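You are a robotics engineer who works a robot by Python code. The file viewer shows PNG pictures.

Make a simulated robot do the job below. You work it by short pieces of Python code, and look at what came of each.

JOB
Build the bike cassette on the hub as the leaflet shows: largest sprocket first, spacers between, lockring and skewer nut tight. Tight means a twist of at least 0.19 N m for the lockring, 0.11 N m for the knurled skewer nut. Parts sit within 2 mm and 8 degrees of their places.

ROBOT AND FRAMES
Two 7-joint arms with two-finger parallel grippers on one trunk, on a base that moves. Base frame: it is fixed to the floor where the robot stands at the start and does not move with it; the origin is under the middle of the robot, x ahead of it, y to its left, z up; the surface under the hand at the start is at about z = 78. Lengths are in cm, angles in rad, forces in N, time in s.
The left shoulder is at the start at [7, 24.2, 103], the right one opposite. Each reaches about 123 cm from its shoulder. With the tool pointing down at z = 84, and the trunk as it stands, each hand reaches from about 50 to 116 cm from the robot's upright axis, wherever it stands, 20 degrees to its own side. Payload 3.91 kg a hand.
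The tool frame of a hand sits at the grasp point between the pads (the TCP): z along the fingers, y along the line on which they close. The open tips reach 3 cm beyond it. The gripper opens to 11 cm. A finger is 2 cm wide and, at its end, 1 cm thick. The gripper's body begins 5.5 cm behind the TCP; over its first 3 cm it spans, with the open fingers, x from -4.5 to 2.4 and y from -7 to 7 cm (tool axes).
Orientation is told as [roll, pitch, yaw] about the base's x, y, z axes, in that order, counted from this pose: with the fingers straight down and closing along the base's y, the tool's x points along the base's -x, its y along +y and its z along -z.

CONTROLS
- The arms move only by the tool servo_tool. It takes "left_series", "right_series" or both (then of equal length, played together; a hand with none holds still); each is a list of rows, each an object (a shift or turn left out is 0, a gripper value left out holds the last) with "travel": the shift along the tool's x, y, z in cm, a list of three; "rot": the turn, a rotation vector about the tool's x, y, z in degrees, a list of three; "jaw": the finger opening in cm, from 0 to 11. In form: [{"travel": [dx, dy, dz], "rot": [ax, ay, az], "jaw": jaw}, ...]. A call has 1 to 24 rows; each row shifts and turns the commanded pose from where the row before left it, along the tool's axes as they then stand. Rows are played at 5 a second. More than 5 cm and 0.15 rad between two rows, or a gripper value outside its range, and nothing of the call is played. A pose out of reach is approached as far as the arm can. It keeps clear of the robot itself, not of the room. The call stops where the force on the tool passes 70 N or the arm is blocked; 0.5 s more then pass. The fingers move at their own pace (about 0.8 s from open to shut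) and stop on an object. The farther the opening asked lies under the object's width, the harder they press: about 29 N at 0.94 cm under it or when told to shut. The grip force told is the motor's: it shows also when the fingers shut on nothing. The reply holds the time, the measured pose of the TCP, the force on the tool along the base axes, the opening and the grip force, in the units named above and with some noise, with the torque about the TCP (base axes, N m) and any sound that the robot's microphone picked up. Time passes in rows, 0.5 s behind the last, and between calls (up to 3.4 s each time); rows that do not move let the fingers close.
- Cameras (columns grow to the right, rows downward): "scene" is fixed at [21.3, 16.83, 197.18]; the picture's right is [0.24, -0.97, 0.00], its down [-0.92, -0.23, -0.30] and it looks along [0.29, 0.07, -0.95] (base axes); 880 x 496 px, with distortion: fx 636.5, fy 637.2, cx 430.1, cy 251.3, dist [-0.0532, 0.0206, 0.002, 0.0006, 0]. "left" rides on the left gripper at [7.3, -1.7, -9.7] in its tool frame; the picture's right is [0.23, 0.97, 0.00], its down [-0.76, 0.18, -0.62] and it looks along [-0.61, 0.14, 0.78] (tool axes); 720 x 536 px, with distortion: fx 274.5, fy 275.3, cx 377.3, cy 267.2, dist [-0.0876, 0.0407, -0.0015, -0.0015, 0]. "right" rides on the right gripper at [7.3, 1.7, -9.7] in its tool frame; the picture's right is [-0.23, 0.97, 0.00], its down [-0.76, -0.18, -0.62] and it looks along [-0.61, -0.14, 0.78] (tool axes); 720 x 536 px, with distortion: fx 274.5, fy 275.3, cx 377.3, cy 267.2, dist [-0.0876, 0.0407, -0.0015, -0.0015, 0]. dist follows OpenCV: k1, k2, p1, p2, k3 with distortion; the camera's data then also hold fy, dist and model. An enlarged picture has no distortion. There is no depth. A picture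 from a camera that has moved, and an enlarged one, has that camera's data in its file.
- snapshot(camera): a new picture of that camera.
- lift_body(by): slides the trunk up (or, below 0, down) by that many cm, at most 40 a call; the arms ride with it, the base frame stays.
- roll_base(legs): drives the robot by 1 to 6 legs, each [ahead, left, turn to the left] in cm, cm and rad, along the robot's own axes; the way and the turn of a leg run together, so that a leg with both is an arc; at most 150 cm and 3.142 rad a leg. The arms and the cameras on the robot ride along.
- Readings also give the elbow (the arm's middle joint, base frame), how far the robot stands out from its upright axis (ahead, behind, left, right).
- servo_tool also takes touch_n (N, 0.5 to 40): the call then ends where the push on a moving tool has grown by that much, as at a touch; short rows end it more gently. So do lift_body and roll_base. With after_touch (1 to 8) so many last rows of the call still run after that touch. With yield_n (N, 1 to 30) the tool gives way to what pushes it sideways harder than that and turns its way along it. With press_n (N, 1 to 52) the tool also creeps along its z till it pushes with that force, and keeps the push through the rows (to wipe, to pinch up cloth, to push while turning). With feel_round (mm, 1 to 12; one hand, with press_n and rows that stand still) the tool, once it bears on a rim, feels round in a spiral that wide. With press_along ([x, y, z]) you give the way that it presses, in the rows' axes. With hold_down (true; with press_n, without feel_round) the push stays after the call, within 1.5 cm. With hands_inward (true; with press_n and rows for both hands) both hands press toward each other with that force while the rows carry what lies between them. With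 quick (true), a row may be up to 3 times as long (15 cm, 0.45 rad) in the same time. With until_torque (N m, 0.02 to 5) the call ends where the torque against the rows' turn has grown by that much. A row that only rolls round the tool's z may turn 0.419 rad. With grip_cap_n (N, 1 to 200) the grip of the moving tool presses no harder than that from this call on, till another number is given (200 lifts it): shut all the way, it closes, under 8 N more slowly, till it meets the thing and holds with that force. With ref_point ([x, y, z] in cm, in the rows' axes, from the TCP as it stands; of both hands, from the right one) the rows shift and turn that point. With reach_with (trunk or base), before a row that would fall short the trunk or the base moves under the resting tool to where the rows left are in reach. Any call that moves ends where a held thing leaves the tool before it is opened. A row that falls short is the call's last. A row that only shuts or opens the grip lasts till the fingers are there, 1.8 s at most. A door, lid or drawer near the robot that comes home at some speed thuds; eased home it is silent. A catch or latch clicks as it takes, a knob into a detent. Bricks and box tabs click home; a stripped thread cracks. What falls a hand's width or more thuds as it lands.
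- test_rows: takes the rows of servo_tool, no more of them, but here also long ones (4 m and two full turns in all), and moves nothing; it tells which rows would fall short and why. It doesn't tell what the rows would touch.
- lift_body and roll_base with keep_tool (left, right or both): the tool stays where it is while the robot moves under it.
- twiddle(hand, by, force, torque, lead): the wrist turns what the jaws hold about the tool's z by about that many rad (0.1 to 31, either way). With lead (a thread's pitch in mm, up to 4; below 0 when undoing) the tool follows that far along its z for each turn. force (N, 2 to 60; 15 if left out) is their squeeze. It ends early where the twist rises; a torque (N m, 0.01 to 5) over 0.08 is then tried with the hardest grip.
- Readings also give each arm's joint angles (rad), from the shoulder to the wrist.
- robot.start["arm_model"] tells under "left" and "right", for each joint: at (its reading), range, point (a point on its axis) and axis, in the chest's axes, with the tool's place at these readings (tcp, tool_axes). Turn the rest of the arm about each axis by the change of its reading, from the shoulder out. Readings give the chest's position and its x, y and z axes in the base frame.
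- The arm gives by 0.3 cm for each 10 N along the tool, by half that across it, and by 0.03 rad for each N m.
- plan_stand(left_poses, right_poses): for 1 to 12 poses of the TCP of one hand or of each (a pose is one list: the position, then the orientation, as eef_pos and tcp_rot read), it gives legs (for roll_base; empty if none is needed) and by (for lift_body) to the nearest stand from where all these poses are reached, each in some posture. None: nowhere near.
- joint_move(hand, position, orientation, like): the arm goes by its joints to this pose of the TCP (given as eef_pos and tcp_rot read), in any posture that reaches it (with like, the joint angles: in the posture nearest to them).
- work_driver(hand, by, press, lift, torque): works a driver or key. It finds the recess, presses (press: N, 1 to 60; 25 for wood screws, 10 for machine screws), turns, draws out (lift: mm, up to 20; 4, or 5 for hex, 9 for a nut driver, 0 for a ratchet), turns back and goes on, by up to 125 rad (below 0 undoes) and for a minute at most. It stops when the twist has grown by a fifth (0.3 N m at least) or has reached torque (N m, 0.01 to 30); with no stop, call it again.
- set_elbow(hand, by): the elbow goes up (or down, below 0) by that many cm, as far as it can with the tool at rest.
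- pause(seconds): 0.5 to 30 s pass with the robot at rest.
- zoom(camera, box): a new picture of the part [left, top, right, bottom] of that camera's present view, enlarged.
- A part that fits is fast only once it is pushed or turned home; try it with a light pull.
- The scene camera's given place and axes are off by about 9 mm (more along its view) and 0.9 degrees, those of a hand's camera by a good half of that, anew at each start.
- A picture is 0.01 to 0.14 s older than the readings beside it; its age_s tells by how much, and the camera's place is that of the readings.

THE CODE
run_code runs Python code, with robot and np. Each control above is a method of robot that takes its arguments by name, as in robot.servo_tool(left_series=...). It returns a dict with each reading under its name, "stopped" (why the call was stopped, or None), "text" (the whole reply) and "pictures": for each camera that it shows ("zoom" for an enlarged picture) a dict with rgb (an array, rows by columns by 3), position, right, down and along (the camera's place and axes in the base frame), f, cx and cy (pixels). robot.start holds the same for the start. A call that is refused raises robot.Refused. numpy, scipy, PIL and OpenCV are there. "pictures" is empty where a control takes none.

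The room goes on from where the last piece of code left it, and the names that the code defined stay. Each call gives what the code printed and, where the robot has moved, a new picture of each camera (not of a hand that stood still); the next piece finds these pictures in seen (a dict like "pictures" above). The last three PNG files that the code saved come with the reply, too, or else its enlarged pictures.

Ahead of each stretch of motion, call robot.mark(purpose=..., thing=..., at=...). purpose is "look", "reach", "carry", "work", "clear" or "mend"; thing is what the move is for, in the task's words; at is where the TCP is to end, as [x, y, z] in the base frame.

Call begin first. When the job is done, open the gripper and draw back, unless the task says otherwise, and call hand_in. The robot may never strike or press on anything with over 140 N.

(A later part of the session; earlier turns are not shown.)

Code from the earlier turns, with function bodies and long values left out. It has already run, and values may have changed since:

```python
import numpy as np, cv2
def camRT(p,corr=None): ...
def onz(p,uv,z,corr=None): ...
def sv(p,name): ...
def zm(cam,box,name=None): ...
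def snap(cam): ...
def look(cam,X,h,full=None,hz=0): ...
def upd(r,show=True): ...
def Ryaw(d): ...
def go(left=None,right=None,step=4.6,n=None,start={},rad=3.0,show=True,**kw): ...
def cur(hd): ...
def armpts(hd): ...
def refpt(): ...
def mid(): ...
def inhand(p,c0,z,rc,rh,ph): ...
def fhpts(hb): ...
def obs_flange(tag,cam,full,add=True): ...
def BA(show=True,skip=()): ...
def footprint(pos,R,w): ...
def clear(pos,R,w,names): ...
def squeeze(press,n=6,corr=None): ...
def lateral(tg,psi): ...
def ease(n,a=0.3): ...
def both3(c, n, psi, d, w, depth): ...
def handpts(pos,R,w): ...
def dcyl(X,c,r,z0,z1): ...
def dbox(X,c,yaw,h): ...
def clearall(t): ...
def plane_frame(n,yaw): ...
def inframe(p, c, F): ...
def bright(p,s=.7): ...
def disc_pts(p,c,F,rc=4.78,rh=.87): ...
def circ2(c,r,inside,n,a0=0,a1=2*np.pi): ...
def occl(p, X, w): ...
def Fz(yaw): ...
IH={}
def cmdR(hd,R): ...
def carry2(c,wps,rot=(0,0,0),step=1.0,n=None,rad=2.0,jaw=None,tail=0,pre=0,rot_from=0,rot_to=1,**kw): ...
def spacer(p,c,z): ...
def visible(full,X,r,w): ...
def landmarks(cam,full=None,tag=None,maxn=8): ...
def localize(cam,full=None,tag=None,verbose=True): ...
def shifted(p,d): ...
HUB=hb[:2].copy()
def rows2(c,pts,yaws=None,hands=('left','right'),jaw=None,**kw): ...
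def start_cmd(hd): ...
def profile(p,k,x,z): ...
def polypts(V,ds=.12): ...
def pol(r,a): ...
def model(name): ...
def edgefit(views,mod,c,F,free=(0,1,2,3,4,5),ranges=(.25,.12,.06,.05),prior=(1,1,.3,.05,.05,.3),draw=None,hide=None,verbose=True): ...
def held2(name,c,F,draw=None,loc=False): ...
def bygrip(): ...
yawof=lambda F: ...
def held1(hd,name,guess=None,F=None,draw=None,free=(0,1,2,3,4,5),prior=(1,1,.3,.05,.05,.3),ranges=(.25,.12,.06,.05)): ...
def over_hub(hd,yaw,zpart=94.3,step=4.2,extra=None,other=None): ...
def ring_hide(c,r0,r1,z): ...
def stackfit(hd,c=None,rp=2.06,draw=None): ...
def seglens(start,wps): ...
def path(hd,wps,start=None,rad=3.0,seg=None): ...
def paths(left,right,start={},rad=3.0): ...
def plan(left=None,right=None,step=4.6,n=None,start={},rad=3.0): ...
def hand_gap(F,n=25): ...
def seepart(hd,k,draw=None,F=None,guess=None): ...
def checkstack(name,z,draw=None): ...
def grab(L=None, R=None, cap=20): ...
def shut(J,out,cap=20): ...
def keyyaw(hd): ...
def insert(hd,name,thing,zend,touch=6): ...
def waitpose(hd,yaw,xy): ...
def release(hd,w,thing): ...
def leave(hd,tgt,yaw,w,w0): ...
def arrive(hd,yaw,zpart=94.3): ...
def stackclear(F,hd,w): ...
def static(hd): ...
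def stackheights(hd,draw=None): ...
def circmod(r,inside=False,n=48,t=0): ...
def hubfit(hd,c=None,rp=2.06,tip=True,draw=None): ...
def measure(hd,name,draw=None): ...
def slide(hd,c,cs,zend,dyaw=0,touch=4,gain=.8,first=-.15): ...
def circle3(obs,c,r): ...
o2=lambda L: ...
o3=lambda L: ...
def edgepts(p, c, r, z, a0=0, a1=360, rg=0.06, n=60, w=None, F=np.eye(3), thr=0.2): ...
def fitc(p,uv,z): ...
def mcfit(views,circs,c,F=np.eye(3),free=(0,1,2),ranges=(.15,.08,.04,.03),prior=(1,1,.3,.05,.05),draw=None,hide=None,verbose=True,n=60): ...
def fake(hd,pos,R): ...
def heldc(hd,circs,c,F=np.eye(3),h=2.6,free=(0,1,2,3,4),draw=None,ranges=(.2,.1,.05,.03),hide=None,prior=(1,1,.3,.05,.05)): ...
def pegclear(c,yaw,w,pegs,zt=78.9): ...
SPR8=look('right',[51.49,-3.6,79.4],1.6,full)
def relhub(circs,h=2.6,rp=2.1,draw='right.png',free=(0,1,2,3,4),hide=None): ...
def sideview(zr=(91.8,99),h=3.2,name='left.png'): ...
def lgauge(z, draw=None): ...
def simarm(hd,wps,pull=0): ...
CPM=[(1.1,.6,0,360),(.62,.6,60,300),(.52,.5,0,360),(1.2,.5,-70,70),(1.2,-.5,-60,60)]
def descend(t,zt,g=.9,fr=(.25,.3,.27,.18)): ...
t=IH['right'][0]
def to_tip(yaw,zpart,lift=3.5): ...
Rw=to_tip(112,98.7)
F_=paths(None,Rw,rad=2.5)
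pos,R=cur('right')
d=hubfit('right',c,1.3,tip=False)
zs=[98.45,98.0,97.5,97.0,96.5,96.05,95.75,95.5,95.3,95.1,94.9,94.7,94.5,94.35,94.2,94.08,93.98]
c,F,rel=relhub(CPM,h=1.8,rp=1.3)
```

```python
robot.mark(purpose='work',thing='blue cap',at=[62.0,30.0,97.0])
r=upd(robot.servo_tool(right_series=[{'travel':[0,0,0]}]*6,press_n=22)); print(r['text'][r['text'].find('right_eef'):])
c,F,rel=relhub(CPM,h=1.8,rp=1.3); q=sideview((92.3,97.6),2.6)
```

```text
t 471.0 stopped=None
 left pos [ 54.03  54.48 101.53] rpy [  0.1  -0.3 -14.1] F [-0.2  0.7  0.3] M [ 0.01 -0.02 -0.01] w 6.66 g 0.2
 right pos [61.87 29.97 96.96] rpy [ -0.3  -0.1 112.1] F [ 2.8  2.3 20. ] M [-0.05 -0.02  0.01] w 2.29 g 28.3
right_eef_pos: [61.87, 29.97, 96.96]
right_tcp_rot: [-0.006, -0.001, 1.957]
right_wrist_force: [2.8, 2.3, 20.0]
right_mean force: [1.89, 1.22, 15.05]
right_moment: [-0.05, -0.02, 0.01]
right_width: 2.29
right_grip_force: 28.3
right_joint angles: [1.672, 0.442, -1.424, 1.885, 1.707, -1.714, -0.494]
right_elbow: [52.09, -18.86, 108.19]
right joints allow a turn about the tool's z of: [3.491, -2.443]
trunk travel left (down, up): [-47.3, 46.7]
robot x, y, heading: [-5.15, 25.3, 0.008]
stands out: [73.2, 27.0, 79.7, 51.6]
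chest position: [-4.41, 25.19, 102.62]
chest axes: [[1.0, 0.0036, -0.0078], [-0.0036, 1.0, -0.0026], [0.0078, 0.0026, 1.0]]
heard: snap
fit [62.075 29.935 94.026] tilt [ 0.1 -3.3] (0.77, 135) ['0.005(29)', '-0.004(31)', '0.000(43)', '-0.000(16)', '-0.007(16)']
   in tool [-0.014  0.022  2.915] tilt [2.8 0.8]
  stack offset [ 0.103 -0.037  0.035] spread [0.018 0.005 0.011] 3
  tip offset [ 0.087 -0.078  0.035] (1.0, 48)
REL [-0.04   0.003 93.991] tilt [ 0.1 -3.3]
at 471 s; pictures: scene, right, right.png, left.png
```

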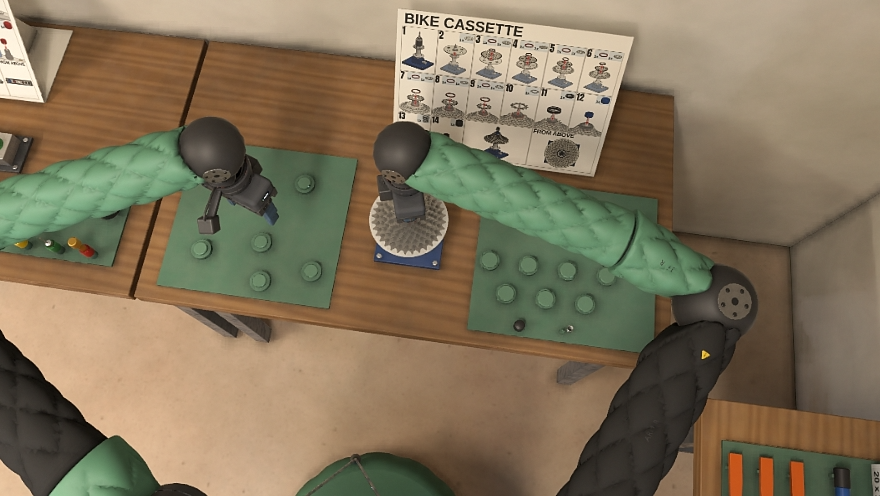

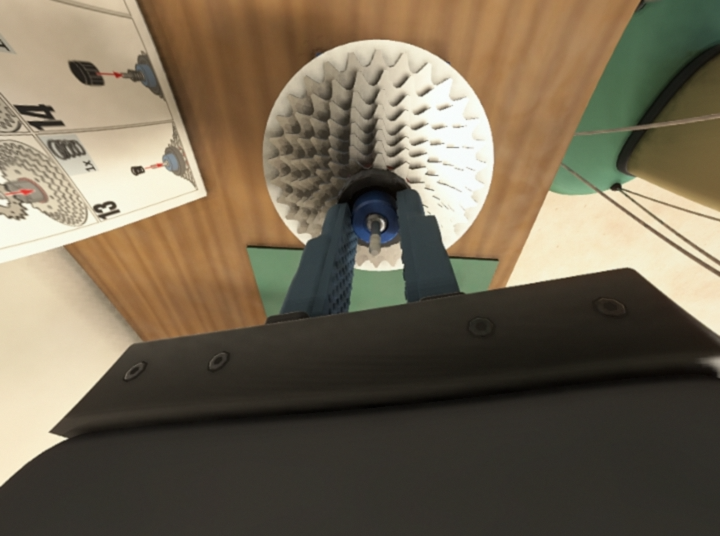

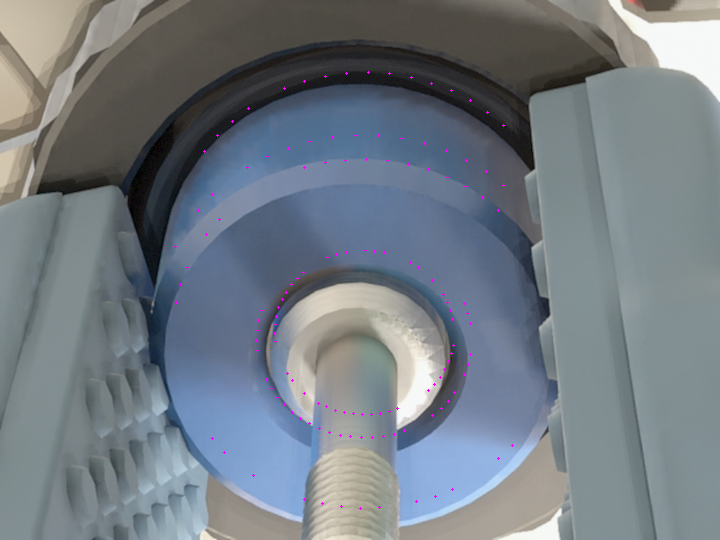

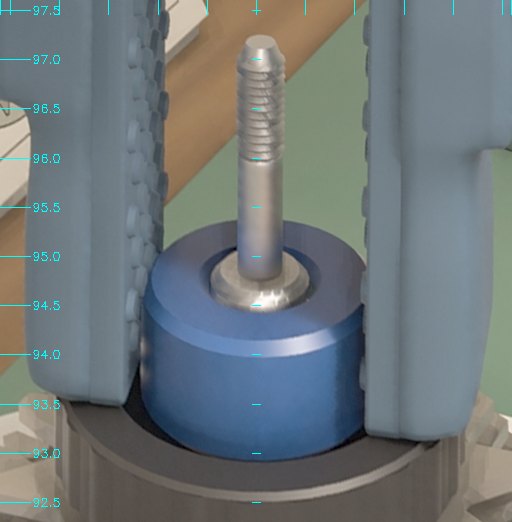

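```python
fs=[robot.snapshot(camera='right') for i in range(5)]
print([k for k in fs[0].keys()]); print([f.get('right_wrist_force') for f in fs])
pos,R=cur('right'); c,F=heldc('right',CPM,pos+R@[0.03,0,2.68],np.eye(3),h=1.8,ranges=(.1,.05,.03),draw='right.png'); d=hubfit('right',c,1.3); print(c-d-np.r_[HUB,0])
```

```text
['stopped', 'text', 'taken', 'pictures']
[None, None, None, None, None]
fit [62.111 29.889 94.324] tilt [-0.3 -0.5] (0.92, 166) ['-0.002(38)', '-0.004(37)', '0.007(57)', '-0.002(17)', '0.002(17)']
   in tool [0.041 0.004 2.616] tilt [0.1 0.1]
  stack offset [ 0.102 -0.037  0.037] spread [0.018 0.005 0.012] 3
  tip offset [ 0.086 -0.079  0.037] (1.0, 48)
[-0.011 -0.064 94.288]
at 471 s; pictures: right.png
```

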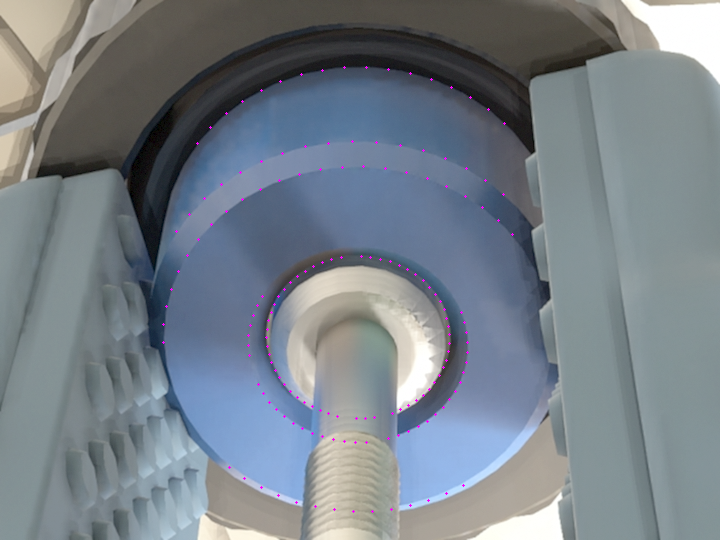

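```python
r=upd(robot.servo_tool(right_series=[{'travel':[0,0,-.3]},{'travel':[0,0,-.28]},{'travel':[0,0,-.17]}]+[{'travel':[0,0,0]}]*3)); print(r.get('right_mean force'),r.get('heard'))
pos,R=cur('right'); c,F=heldc('right',CPM,pos+R@[0.03,0,2.75],np.eye(3),h=1.8,ranges=(.16,.1,.05,.03),draw='right.png'); d=hubfit('right',c,1.3); print(c-d-np.r_[HUB,0]); q=sideview((92.3,97.6),2.6)
```

```text
t 472.3 stopped=None
 left pos [ 54.06  54.46 101.55] rpy [  0.1  -0.3 -14.1] F [0.1 0.1 0.7] M [-0.02 -0.01 -0.02] w 6.66 g 0.0
 right pos [61.87 29.98 96.96] rpy [ -0.2   0.1 112.1] F [ 3.9 -0.9  3.6] M [-0.02 -0.07  0.02] w 2.29 g 28.3
[2.34, -1.04, 3.82] None
fit [62.076 30.059 94.299] tilt [-0.1 -0.3] (0.92, 166) ['-0.002(37)', '-0.002(37)', '0.006(58)', '-0.001(17)', '0.002(17)']
   in tool [0.038 0.005 2.626] tilt [-0.   0.1]
  stack offset [0.059 0.131 0.004] spread [0.016 0.003 0.013] 3
  tip offset [0.056 0.099 0.004] (1.0, 47)
[-0.003 -0.062 94.295]
at 472 s; pictures: scene, right.png, left.png
```

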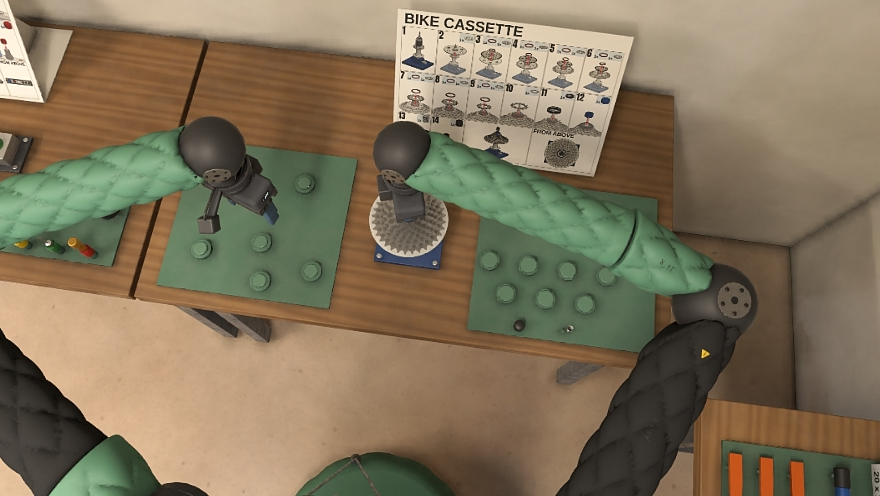

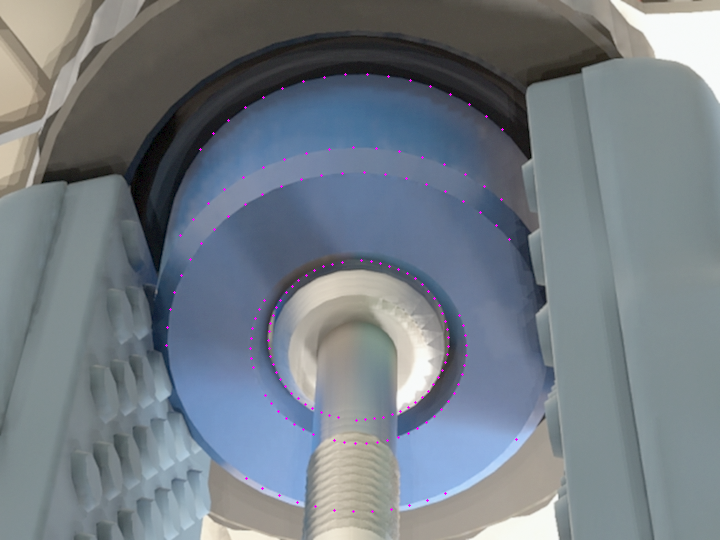

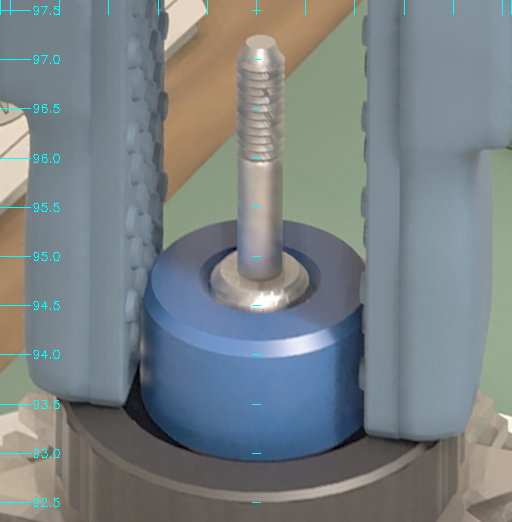

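```python
r=upd(robot.servo_tool(right_series=[{'travel':[0,0,-.2]},{'travel':[0,0,-.15]}]+[{'travel':[0,0,0]}]*3)); print(r.get('right_mean force'),r.get('heard'))
pos,R=cur('right'); c,F=heldc('right',CPM,pos+R@[0.03,0,2.65],np.eye(3),h=1.8,ranges=(.1,.05,.03),draw='right.png'); d=hubfit('right',c,1.3); print(c-d-np.r_[HUB,0]); q=sideview((92.3,97.6),2.6)
```

```text
t 473.4 stopped=None
 left pos [ 54.07  54.47 101.55] rpy [  0.1  -0.2 -14.1] F [ 0.5 -0.2  0.2] M [ 0.   -0.01  0.01] w 6.66 g 0.1
 right pos [61.87 29.98 96.96] rpy [ -0.1  -0.1 112.1] F [ 3.2 -1.1 -3.5] M [ 0.   -0.07 -0.01] w 2.29 g 28.6
[2.82, -1.59, -3.76] None
fit [62.074 30.053 94.31 ] tilt [-0.1 -0.4] (0.89, 166) ['-0.002(38)', '-0.004(36)', '0.007(58)', '-0.001(17)', '0.002(17)']
   in tool [0.045 0.006 2.609] tilt [0.1 0.1]
  stack offset [ 0.055  0.131 -0.   ] spread [0.017 0.003 0.009] 3
  tip offset [ 0.052  0.099 -0.   ] (1.0, 48)
[-0.    -0.067 94.311]
at 473 s; pictures: scene, right.png, left.png
```

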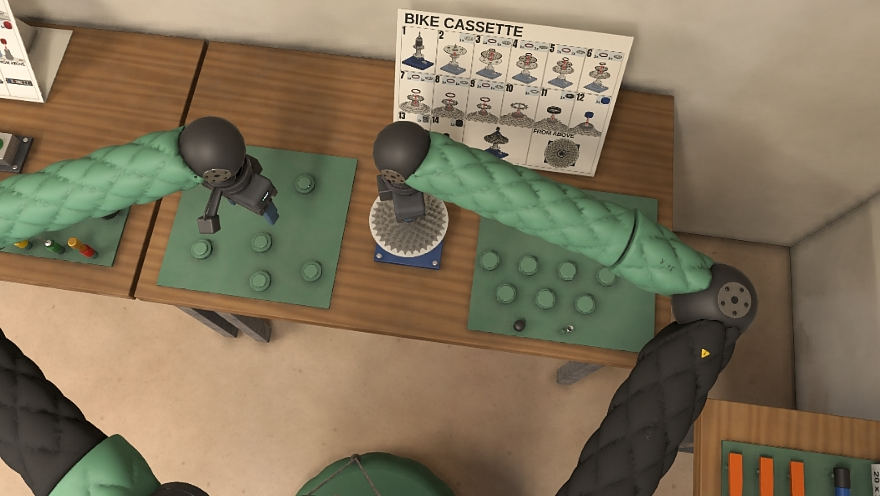

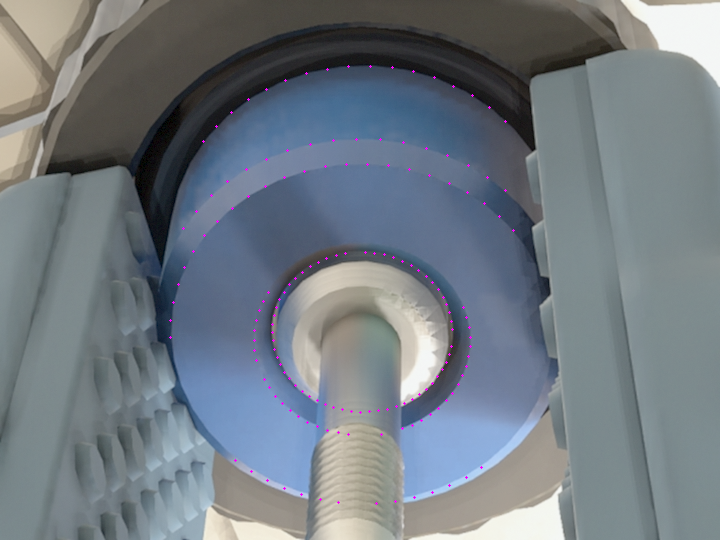

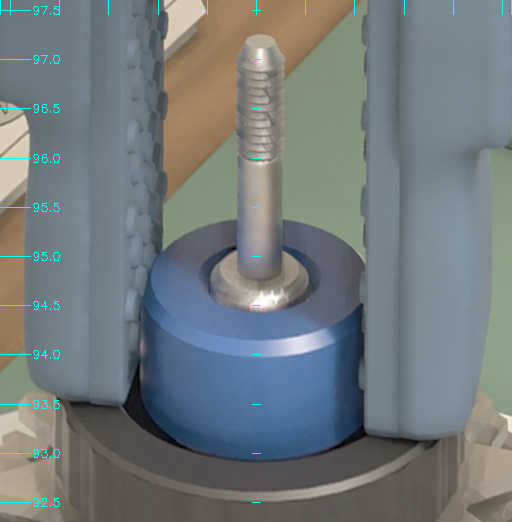

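```python
r=release('right',3.8,'blue cap')
Rw=leave('right',[51.55,-3.7],120,3.2,3.8); Rw[-1]=([51.55,-3.7,84.6],Rw[-1][1],3.2)
print(simarm('right',Rw)[3::4,:3].round(1)[-1], stackclear(paths(None,Rw),'right',3.8))
robot.mark(purpose='reach',thing='spring',at=[51.5,-3.7,84.6])
r=go(right=Rw); print(r['right_elbow'],r['right_joint angles'])
full=snap('right'); SPR9=look('right',[51.3,-3.3,79.4],1.7,full); NUT9=look('right',[49.8,5.76,79.7],1.7,full,hz=.5); sv((255*(SPR9['rgb']/255.)**.7).astype(np.uint8),'a.png'); q=sideview((92.3,97.6),2.6)
```

```text
[ 27.2 -47.3 100.8] 4.2
rows 15
t 478.3 stopped=None
 left pos [ 54.08  54.47 101.56] rpy [  0.2  -0.2 -14.1] F [ 0.3  0.5 -0.2] M [ 0.   -0.05  0.03] w 6.66 g 0.1
 right pos [51.5  -3.63 84.93] rpy [  0.1   0.1 119.9] F [ 0.6  0.1 -0.5] M [-0.02  0.01  0.  ] w 3.15 g 0.0
[26.8, -47.45, 101.05] [1.464, 1.164, -1.419, 2.309, 1.569, -1.637, -0.946]
at 478 s; pictures: scene, right, a.png, left.png
```

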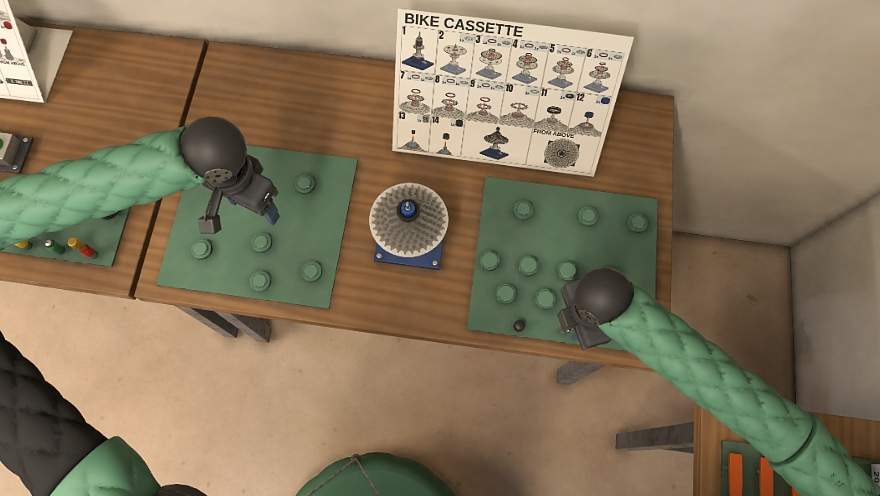

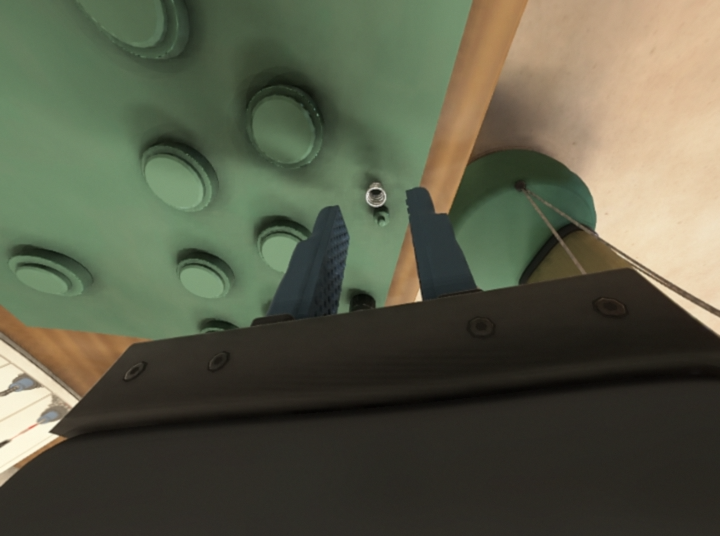

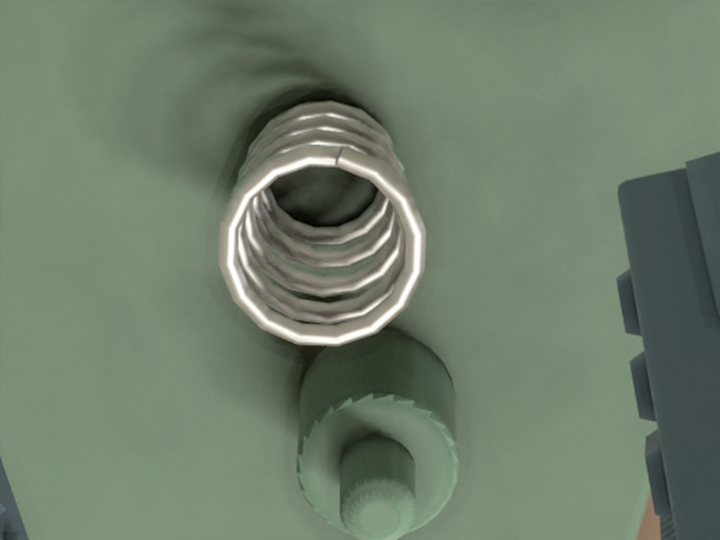

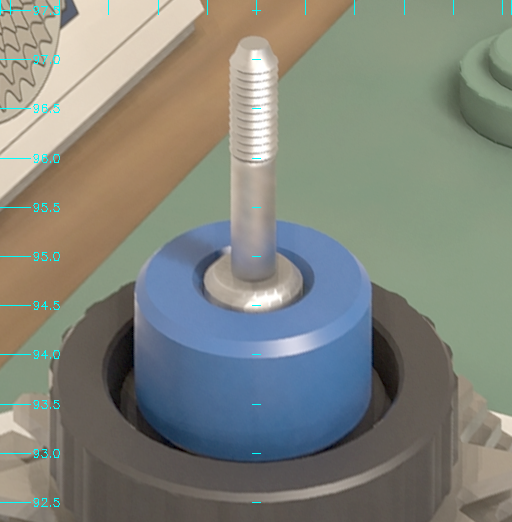

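```python
p=SPR9
tc=[(230,245),(416,240),(322,156),(322,335),(256,182),(388,180),(257,308),(390,303)]
for z in(79.75,79.85,79.95): print(z,fitc(p,tc,z))
bc=[(325,110),(325,236),(258,175),(390,175)]
for z in(78.76,): print(z,fitc(p,bc,z))
pb=[(299,460),(459,460),(378,395),(322,415),(436,415),(320,520),(440,515)]
for z in(79.4,79.6,79.8): print('peg',z,fitc(p,pb,z))
print('peg foot',fitc(p,[(378,328),(303,385),(453,385),(425,342)],78.7))
print(onz(p,np.array([378.,515.]),80.14))
a=zm('scene',[395,108,470,152]); sv(a['rgb'],'a.png')
sv(np.hstack([(255*(x['rgb']/255.)**.7).astype(np.uint8) for x in(SPR8,)]),'b.png'); print(camRT(SPR8)[1],camRT(SPR9)[1])
```

```text
79.75 (array([51.608, -3.628,  0.538]), np.float64(0.0046))
79.85 (array([51.619, -3.671,  0.534]), np.float64(0.0046))
79.95 (array([51.63 , -3.714,  0.53 ]), np.float64(0.0046))
78.76 (array([51.621, -3.648,  0.396]), np.float64(0.0014))
peg 79.4 (array([50.826, -2.173,  0.506]), np.float64(0.0035))
peg 79.6 (array([50.858, -2.277,  0.499]), np.float64(0.0035))
peg 79.8 (array([50.89 , -2.38 ,  0.492]), np.float64(0.0034))
peg foot (array([50.865, -2.294,  0.486]), np.float64(0.0011))
[50.857 -2.262 80.14 ]
[ 54.363 -15.927  93.267] [53.234 -9.933 94.401]
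at 478 s; pictures: a.png, b.png
```

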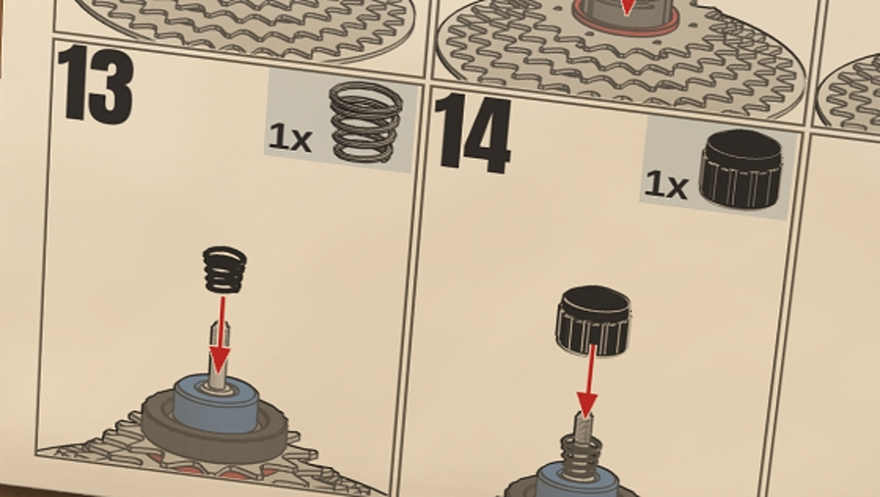

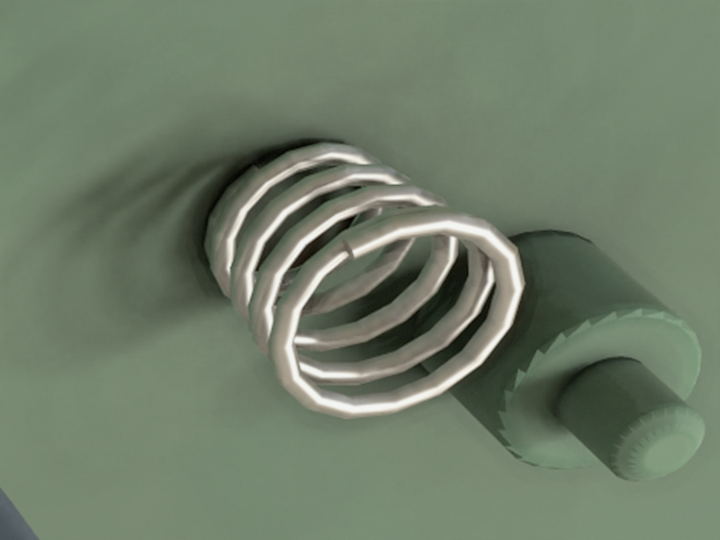

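```python
SPM=[(.595,.53,0,360),(.475,.53,0,360),(.46,-.54,-50,50),(.34,-.54,130,230)]
c,F=heldc('right',SPM,[51.62,-3.65,79.3],h=1.2,free=(0,1,2),ranges=(.04,.03,.025)); t=IH['right'][0]
robot.mark(purpose='reach',thing='spring',at=[51.7,-3.8,82.2])
r=descend(t+[.12,0,0],2.92,g=.75)
c,F=heldc('right',SPM,c,h=1.2,free=(0,1,2),ranges=(.2,.1,.05,.03,.025),draw='a.png'); t=IH['right'][0]
```

```text
fit [51.613 -3.631 79.253] tilt [0. 0.] (0.93, 135) ['0.001(49)', '0.004(54)', '-0.007(16)', '0.001(16)']
   in tool [ 0.035 -0.05   5.719] tilt [-0.2  0. ]
t 479.8 stopped=None
 left pos [ 54.08  54.47 101.56] rpy [  0.2  -0.2 -14.1] F [-0.1 -0.4  0.6] M [-0.01  0.   -0.06] w 6.66 g 0.0
 right pos [51.35 -3.74 82.17] rpy [  0.1   0.1 119.9] F [ 0.2  0.4 -0.4] M [ 0.01 -0.01 -0.03] w 3.15 g 0.0
fit [51.595 -3.583 78.959] tilt [0. 0.] (0.94, 118) ['-0.007(35)', '0.001(51)', '-0.004(16)', '0.007(16)']
   in tool [-0.11  -0.161  3.176] tilt [-0.1  0.1]
at 480 s; pictures: scene, right, a.png
```

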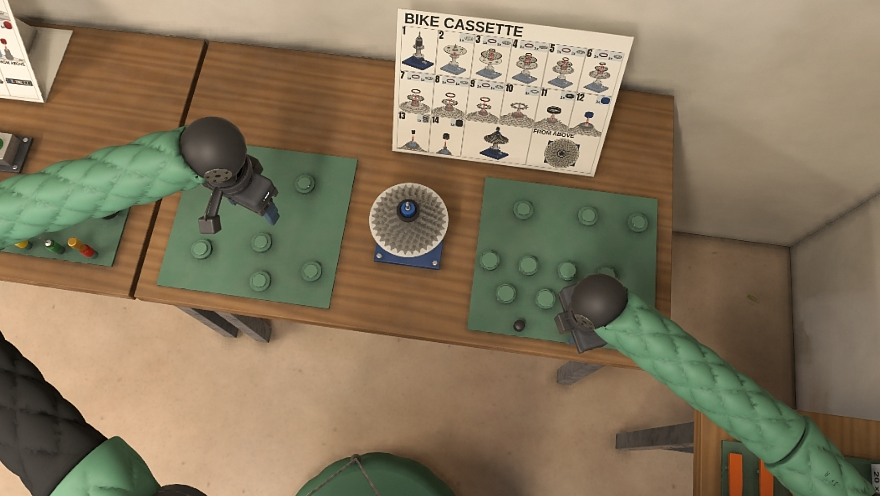

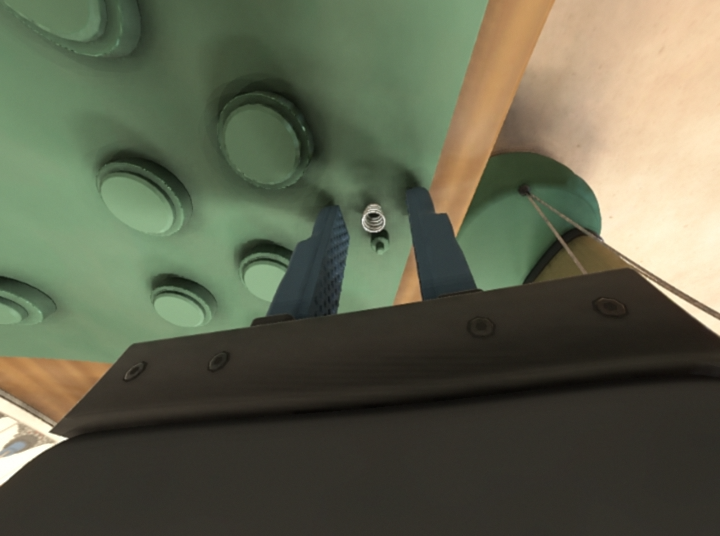

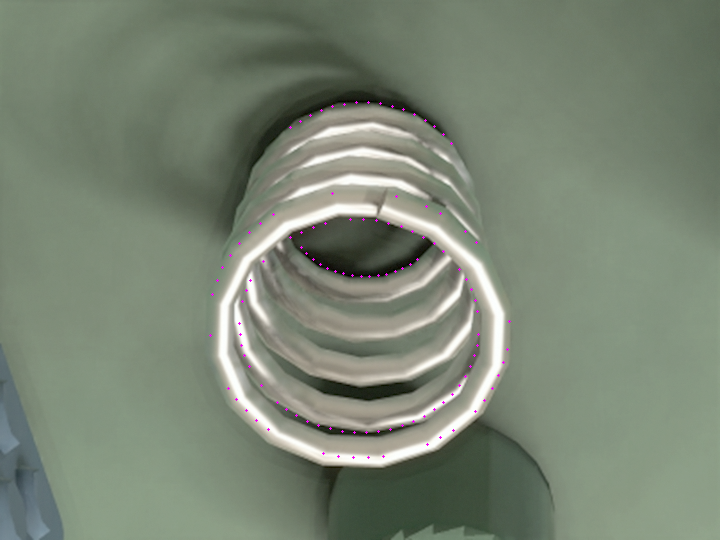

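```python
def springfit(g,draw=None,free=(0,1)):
    return heldc('right',SPM,g,h=1.2,free=free,ranges=(.05,.035,.025),draw=draw)
pos,R=cur('right'); c,F=springfit(pos+R@[.05,-.12,2.9]); t=IH['right'][0]
r=upd(robot.servo_tool(right_series=[{'travel':[.04,.85*t[1],.02],'jaw':2.0}]))
pos,R=cur('right'); c,F=heldc('right',SPM,pos+R@[0,0,2.88],h=1.2,free=(0,1),ranges=(.15,.08,.04,.025),draw='a.png'); t=IH['right'][0]
if abs(t[1])<.07 and abs(t[0])<.2 and mcfit.q[1]>90:
    r=upd(robot.servo_tool(right_series=[{'jaw':0.0},{'travel':[0,0,0]}],grip_cap_n=7.5))
    pos,R=cur('right'); c,F=springfit(pos+R@[t[0],0,2.88],'right.png')
else: print('NOT CLOSED')
```

```text
fit [51.637 -3.714 79.235] tilt [0. 0.] (0.87, 125) ['0.005(40)', '0.002(53)', '-0.009(16)', '0.000(16)']
   in tool [ 0.024 -0.132  2.9  ] tilt [-0.1  0.1]
t 480.7 stopped=None
 left pos [ 54.07  54.47 101.56] rpy [  0.2  -0.2 -14.1] F [-0.2  0.2 -0.1] M [-0.01  0.02 -0.01] w 6.66 g 0.1
 right pos [51.51 -3.55 82.08] rpy [  0.2   0.1 119.9] F [ 0.7  0.3 -0.2] M [-0.01  0.03 -0.01] w 1.95 g 0.1
fit [51.561 -3.604 79.19 ] tilt [0. 0.] (0.94, 128) ['0.003(44)', '0.001(54)', '-0.015(14)', '0.001(16)']
   in tool [0.048 0.061 2.88 ] tilt [-0.2  0.2]
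t 482.2 stopped=None
 left pos [ 54.07  54.47 101.56] rpy [  0.2  -0.2 -14.1] F [ 0.4  0.5 -0.7] M [-0.02  0.03  0.  ] w 6.66 g 0.2
 right pos [51.51 -3.51 82.06] rpy [ -0.1   0.  119.7] F [ 0.7  0.  -0.9] M [ 0.   -0.02 -0.03] w 1.12 g 10.7
fit [51.669 -3.622 79.341] tilt [0. 0.] (0.95, 75) ['0.003(25)', '0.009(29)', '-0.008(10)', '-0.009(11)']
   in tool [0.019 0.031 2.88 ] tilt [-0.1 -0.2]
at 482 s; pictures: scene, right, a.png, right.png
```

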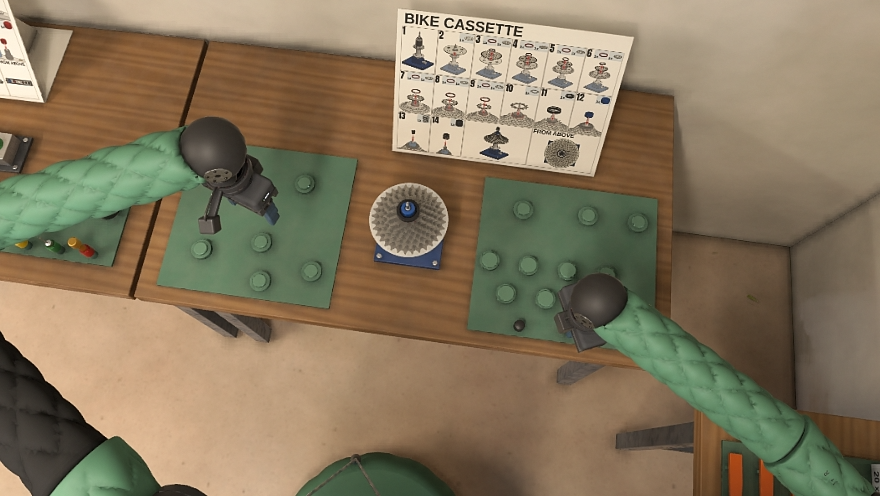

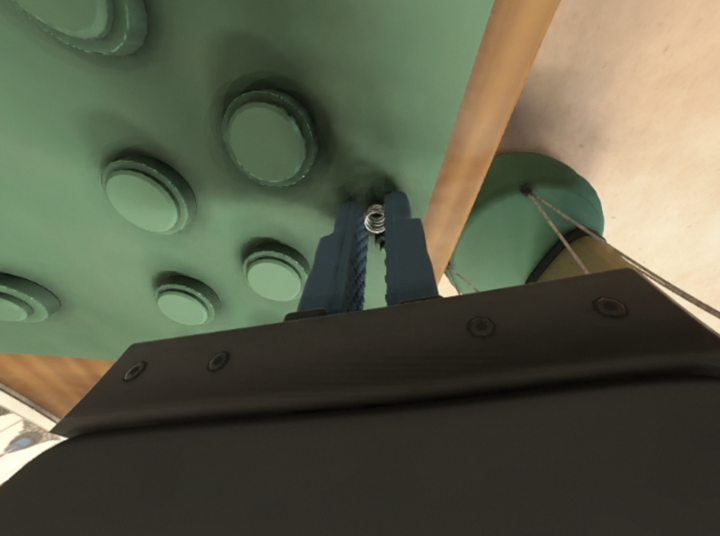

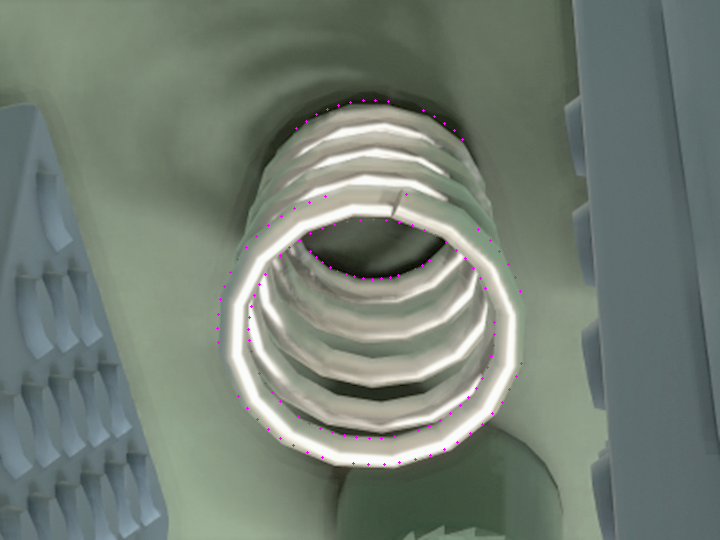

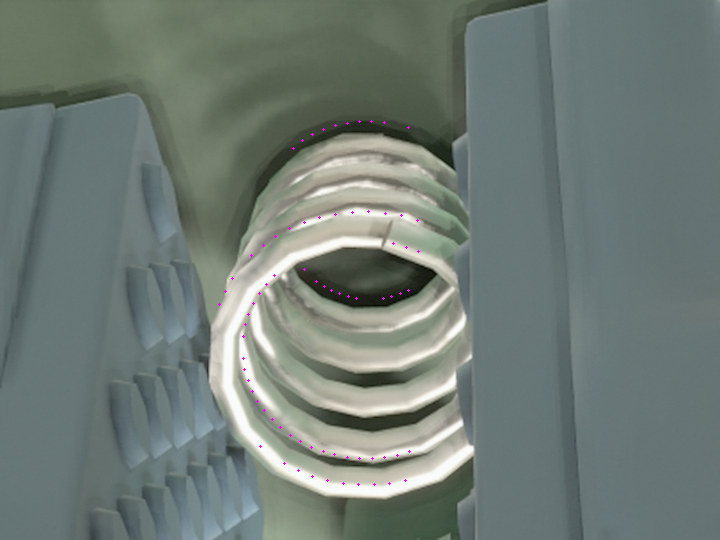

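```python
IH['right']=(np.array([0.0,0.01,2.83]),IH['right'][1])
Rw=to_tip(116,98.6,lift=4.5); print(stackclear(paths(None,Rw,rad=2.5),'right',1.2))
robot.mark(purpose='carry',thing='spring',at=[62.0,30.0,101.4])
r=go(right=Rw,rad=2.5,step=3.8)
pos,R=cur('right'); c,F=heldc('right',SPM,pos+R@IH['right'][0],h=1.2,free=(0,1),ranges=(.06,.04,.025),draw='right.png')
d=hubfit('right',c,.7,tip=False); print('REL',c-d-np.r_[HUB,0]); q=sideview((95.8,99.8),1.6)
```

```text
8.2
rows 17
t 486.8 stopped=None
 left pos [ 54.04  54.53 101.38] rpy [  0.1  -0.2 -14.1] F [-0.4  0.  -0.6] M [-0.02 -0.01  0.03] w 6.66 g 0.1
 right pos [ 61.73  29.92 101.07] rpy [  0.2   0.5 116. ] F [0.3 0.4 0.4] M [ 0.02 -0.02 -0.01] w 1.12 g 11.0
fit [61.796 29.862 98.248] tilt [0. 0.] (0.96, 83) ['0.005(23)', '0.002(36)', '-0.015(9)', '-0.001(15)']
   in tool [0.012 0.015 2.83 ] tilt [0.3 0.1]
  stack offset [ 0.039 -0.019 -0.075] spread [0.019 0.01  0.027] 3
REL [-0.264 -0.109 98.323]
at 487 s; pictures: scene, right, right.png, left.png
```

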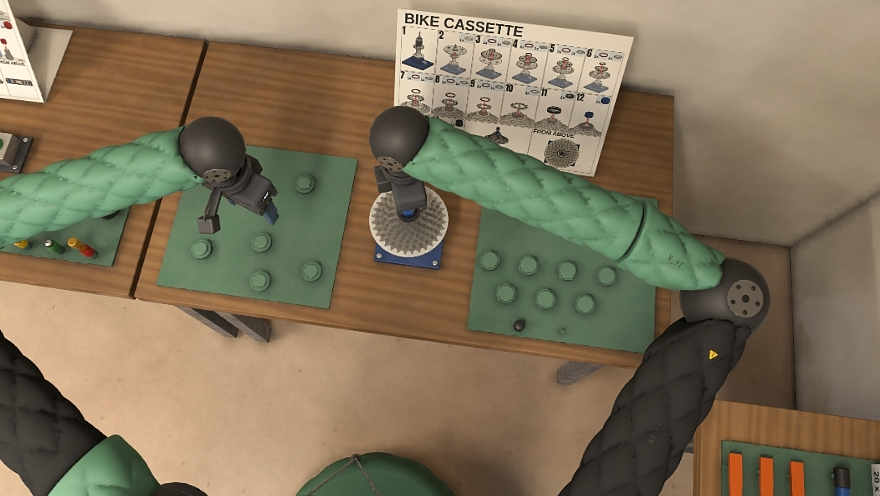

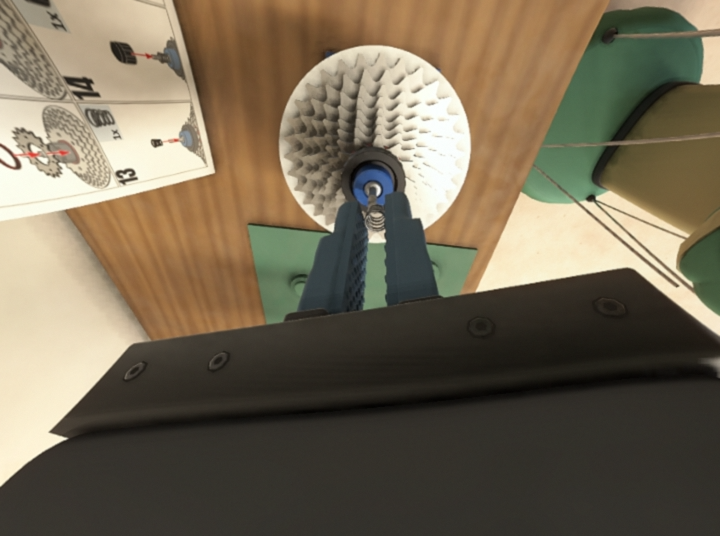

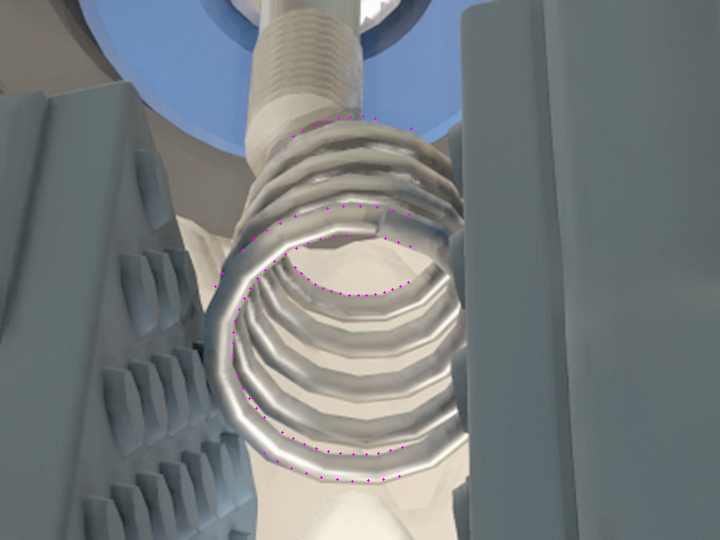

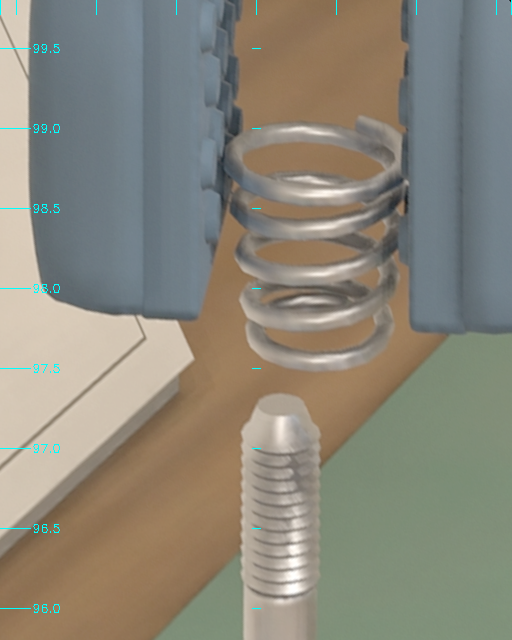

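```python
r=rows2(c,[c+[.11,.03,-.06],c+[.22,.06,-.16]],hands=('right',),touch_n=3)
pos,R=cur('right'); c,F=heldc('right',SPM,pos+R@IH['right'][0],h=1.2,free=(0,1),ranges=(.04,.025),draw='right.png')
d=hubfit('right',c,.7,tip=False); print('REL',c-d-np.r_[HUB,0]); q=sideview((95.8,99.8),1.6)
```

```text
t 487.5 stopped=None
 left pos [ 54.05  54.54 101.37] rpy [  0.1  -0.2 -14.1] F [0.6 0.3 0.1] M [ 0.04 -0.04 -0.01] w 6.66 g 0.0
 right pos [ 61.96  30.03 100.86] rpy [  0.2   0.5 116. ] F [-0.7 -0.6  0.6] M [0.01 0.03 0.01] w 1.12 g 10.5
['right [ 62.21  30.04 100.94] rpy [  0.14   0.26 115.99]']
fit [62.203 30.007 98.113] tilt [0. 0.] (0.96, 82) ['0.005(21)', '0.004(36)', '-0.015(10)', '0.001(15)']
   in tool [0.013 0.014 2.83 ] tilt [0.3 0.1]
  stack offset [0.175 0.02  0.01 ] spread [0.017 0.003 0.011] 3
REL [ 0.007 -0.003 98.103]
at 488 s; pictures: scene, right.png, left.png
```

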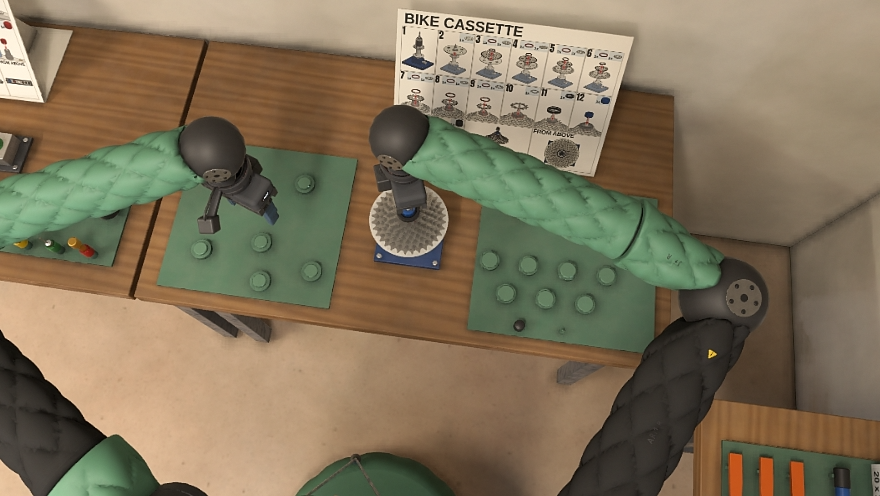

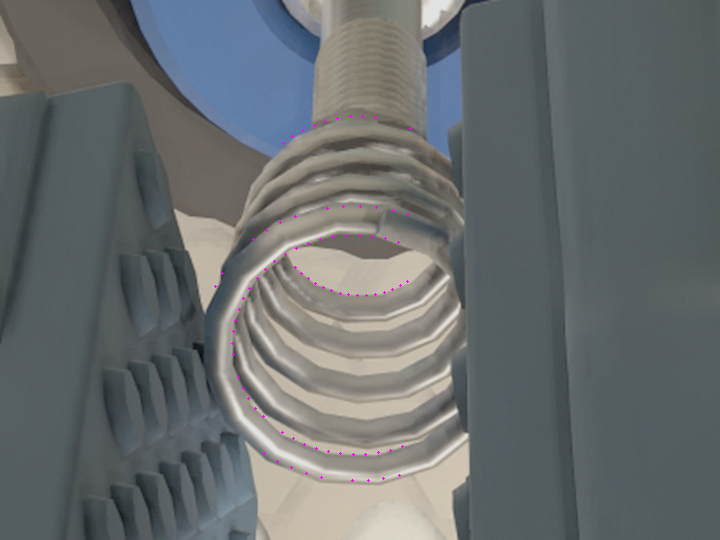

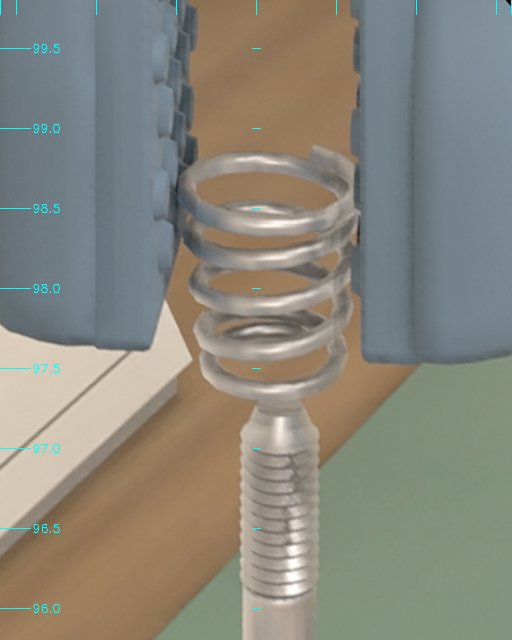

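```python
zs=[97.95,97.75,97.55,97.3,97.0,96.7,96.4,96.1,95.85,95.68,95.55]
robot.mark(purpose='carry',thing='spring',at=[62.0,30.0,98.3])
r=rows2(c,[c+[-.015,-.01,z-98.08] for z in zs],hands=('right',),touch_n=2.5)
pos,R=cur('right'); c,F=heldc('right',SPM,pos+R@IH['right'][0],h=1.2,free=(0,1),ranges=(.04,.025),draw='right.png')
d=hubfit('right',c,.7,tip=False); print('REL',c-d-np.r_[HUB,0]); q=sideview((93.8,97.8),1.6)
```

```text
t 489.3 stopped=stopped in row 6 (right hand): the force on the tool changed by as much as was asked; the commanded pose now lies on the row's line, as far along as the tool got
 left pos [ 54.05  54.55 101.38] rpy [  0.1  -0.2 -14.1] F [ 0.6  0.8 -0.4] M [ 0.01  0.   -0.01] w 6.66 g 0.0
 right pos [62.15 30.01 99.96] rpy [  0.2   0.5 116. ] F [-0.4  0.2  0.6] M [0.03 0.   0.01] w 1.12 g 10.4
['right [62.18 29.98 99.93] rpy [  0.13   0.19 116.  ]']
fit [62.169 29.945 97.102] tilt [0. 0.] (0.93, 83) ['0.001(24)', '0.000(36)', '0.003(12)', '-0.002(11)']
   in tool [0.021 0.016 2.83 ] tilt [0.2 0.1]
  stack offset [ 0.121 -0.035 -0.048] spread [0.017 0.004 0.012] 3
REL [ 0.028 -0.01  97.151]
at 489 s; pictures: scene, right, right.png, left.png
```

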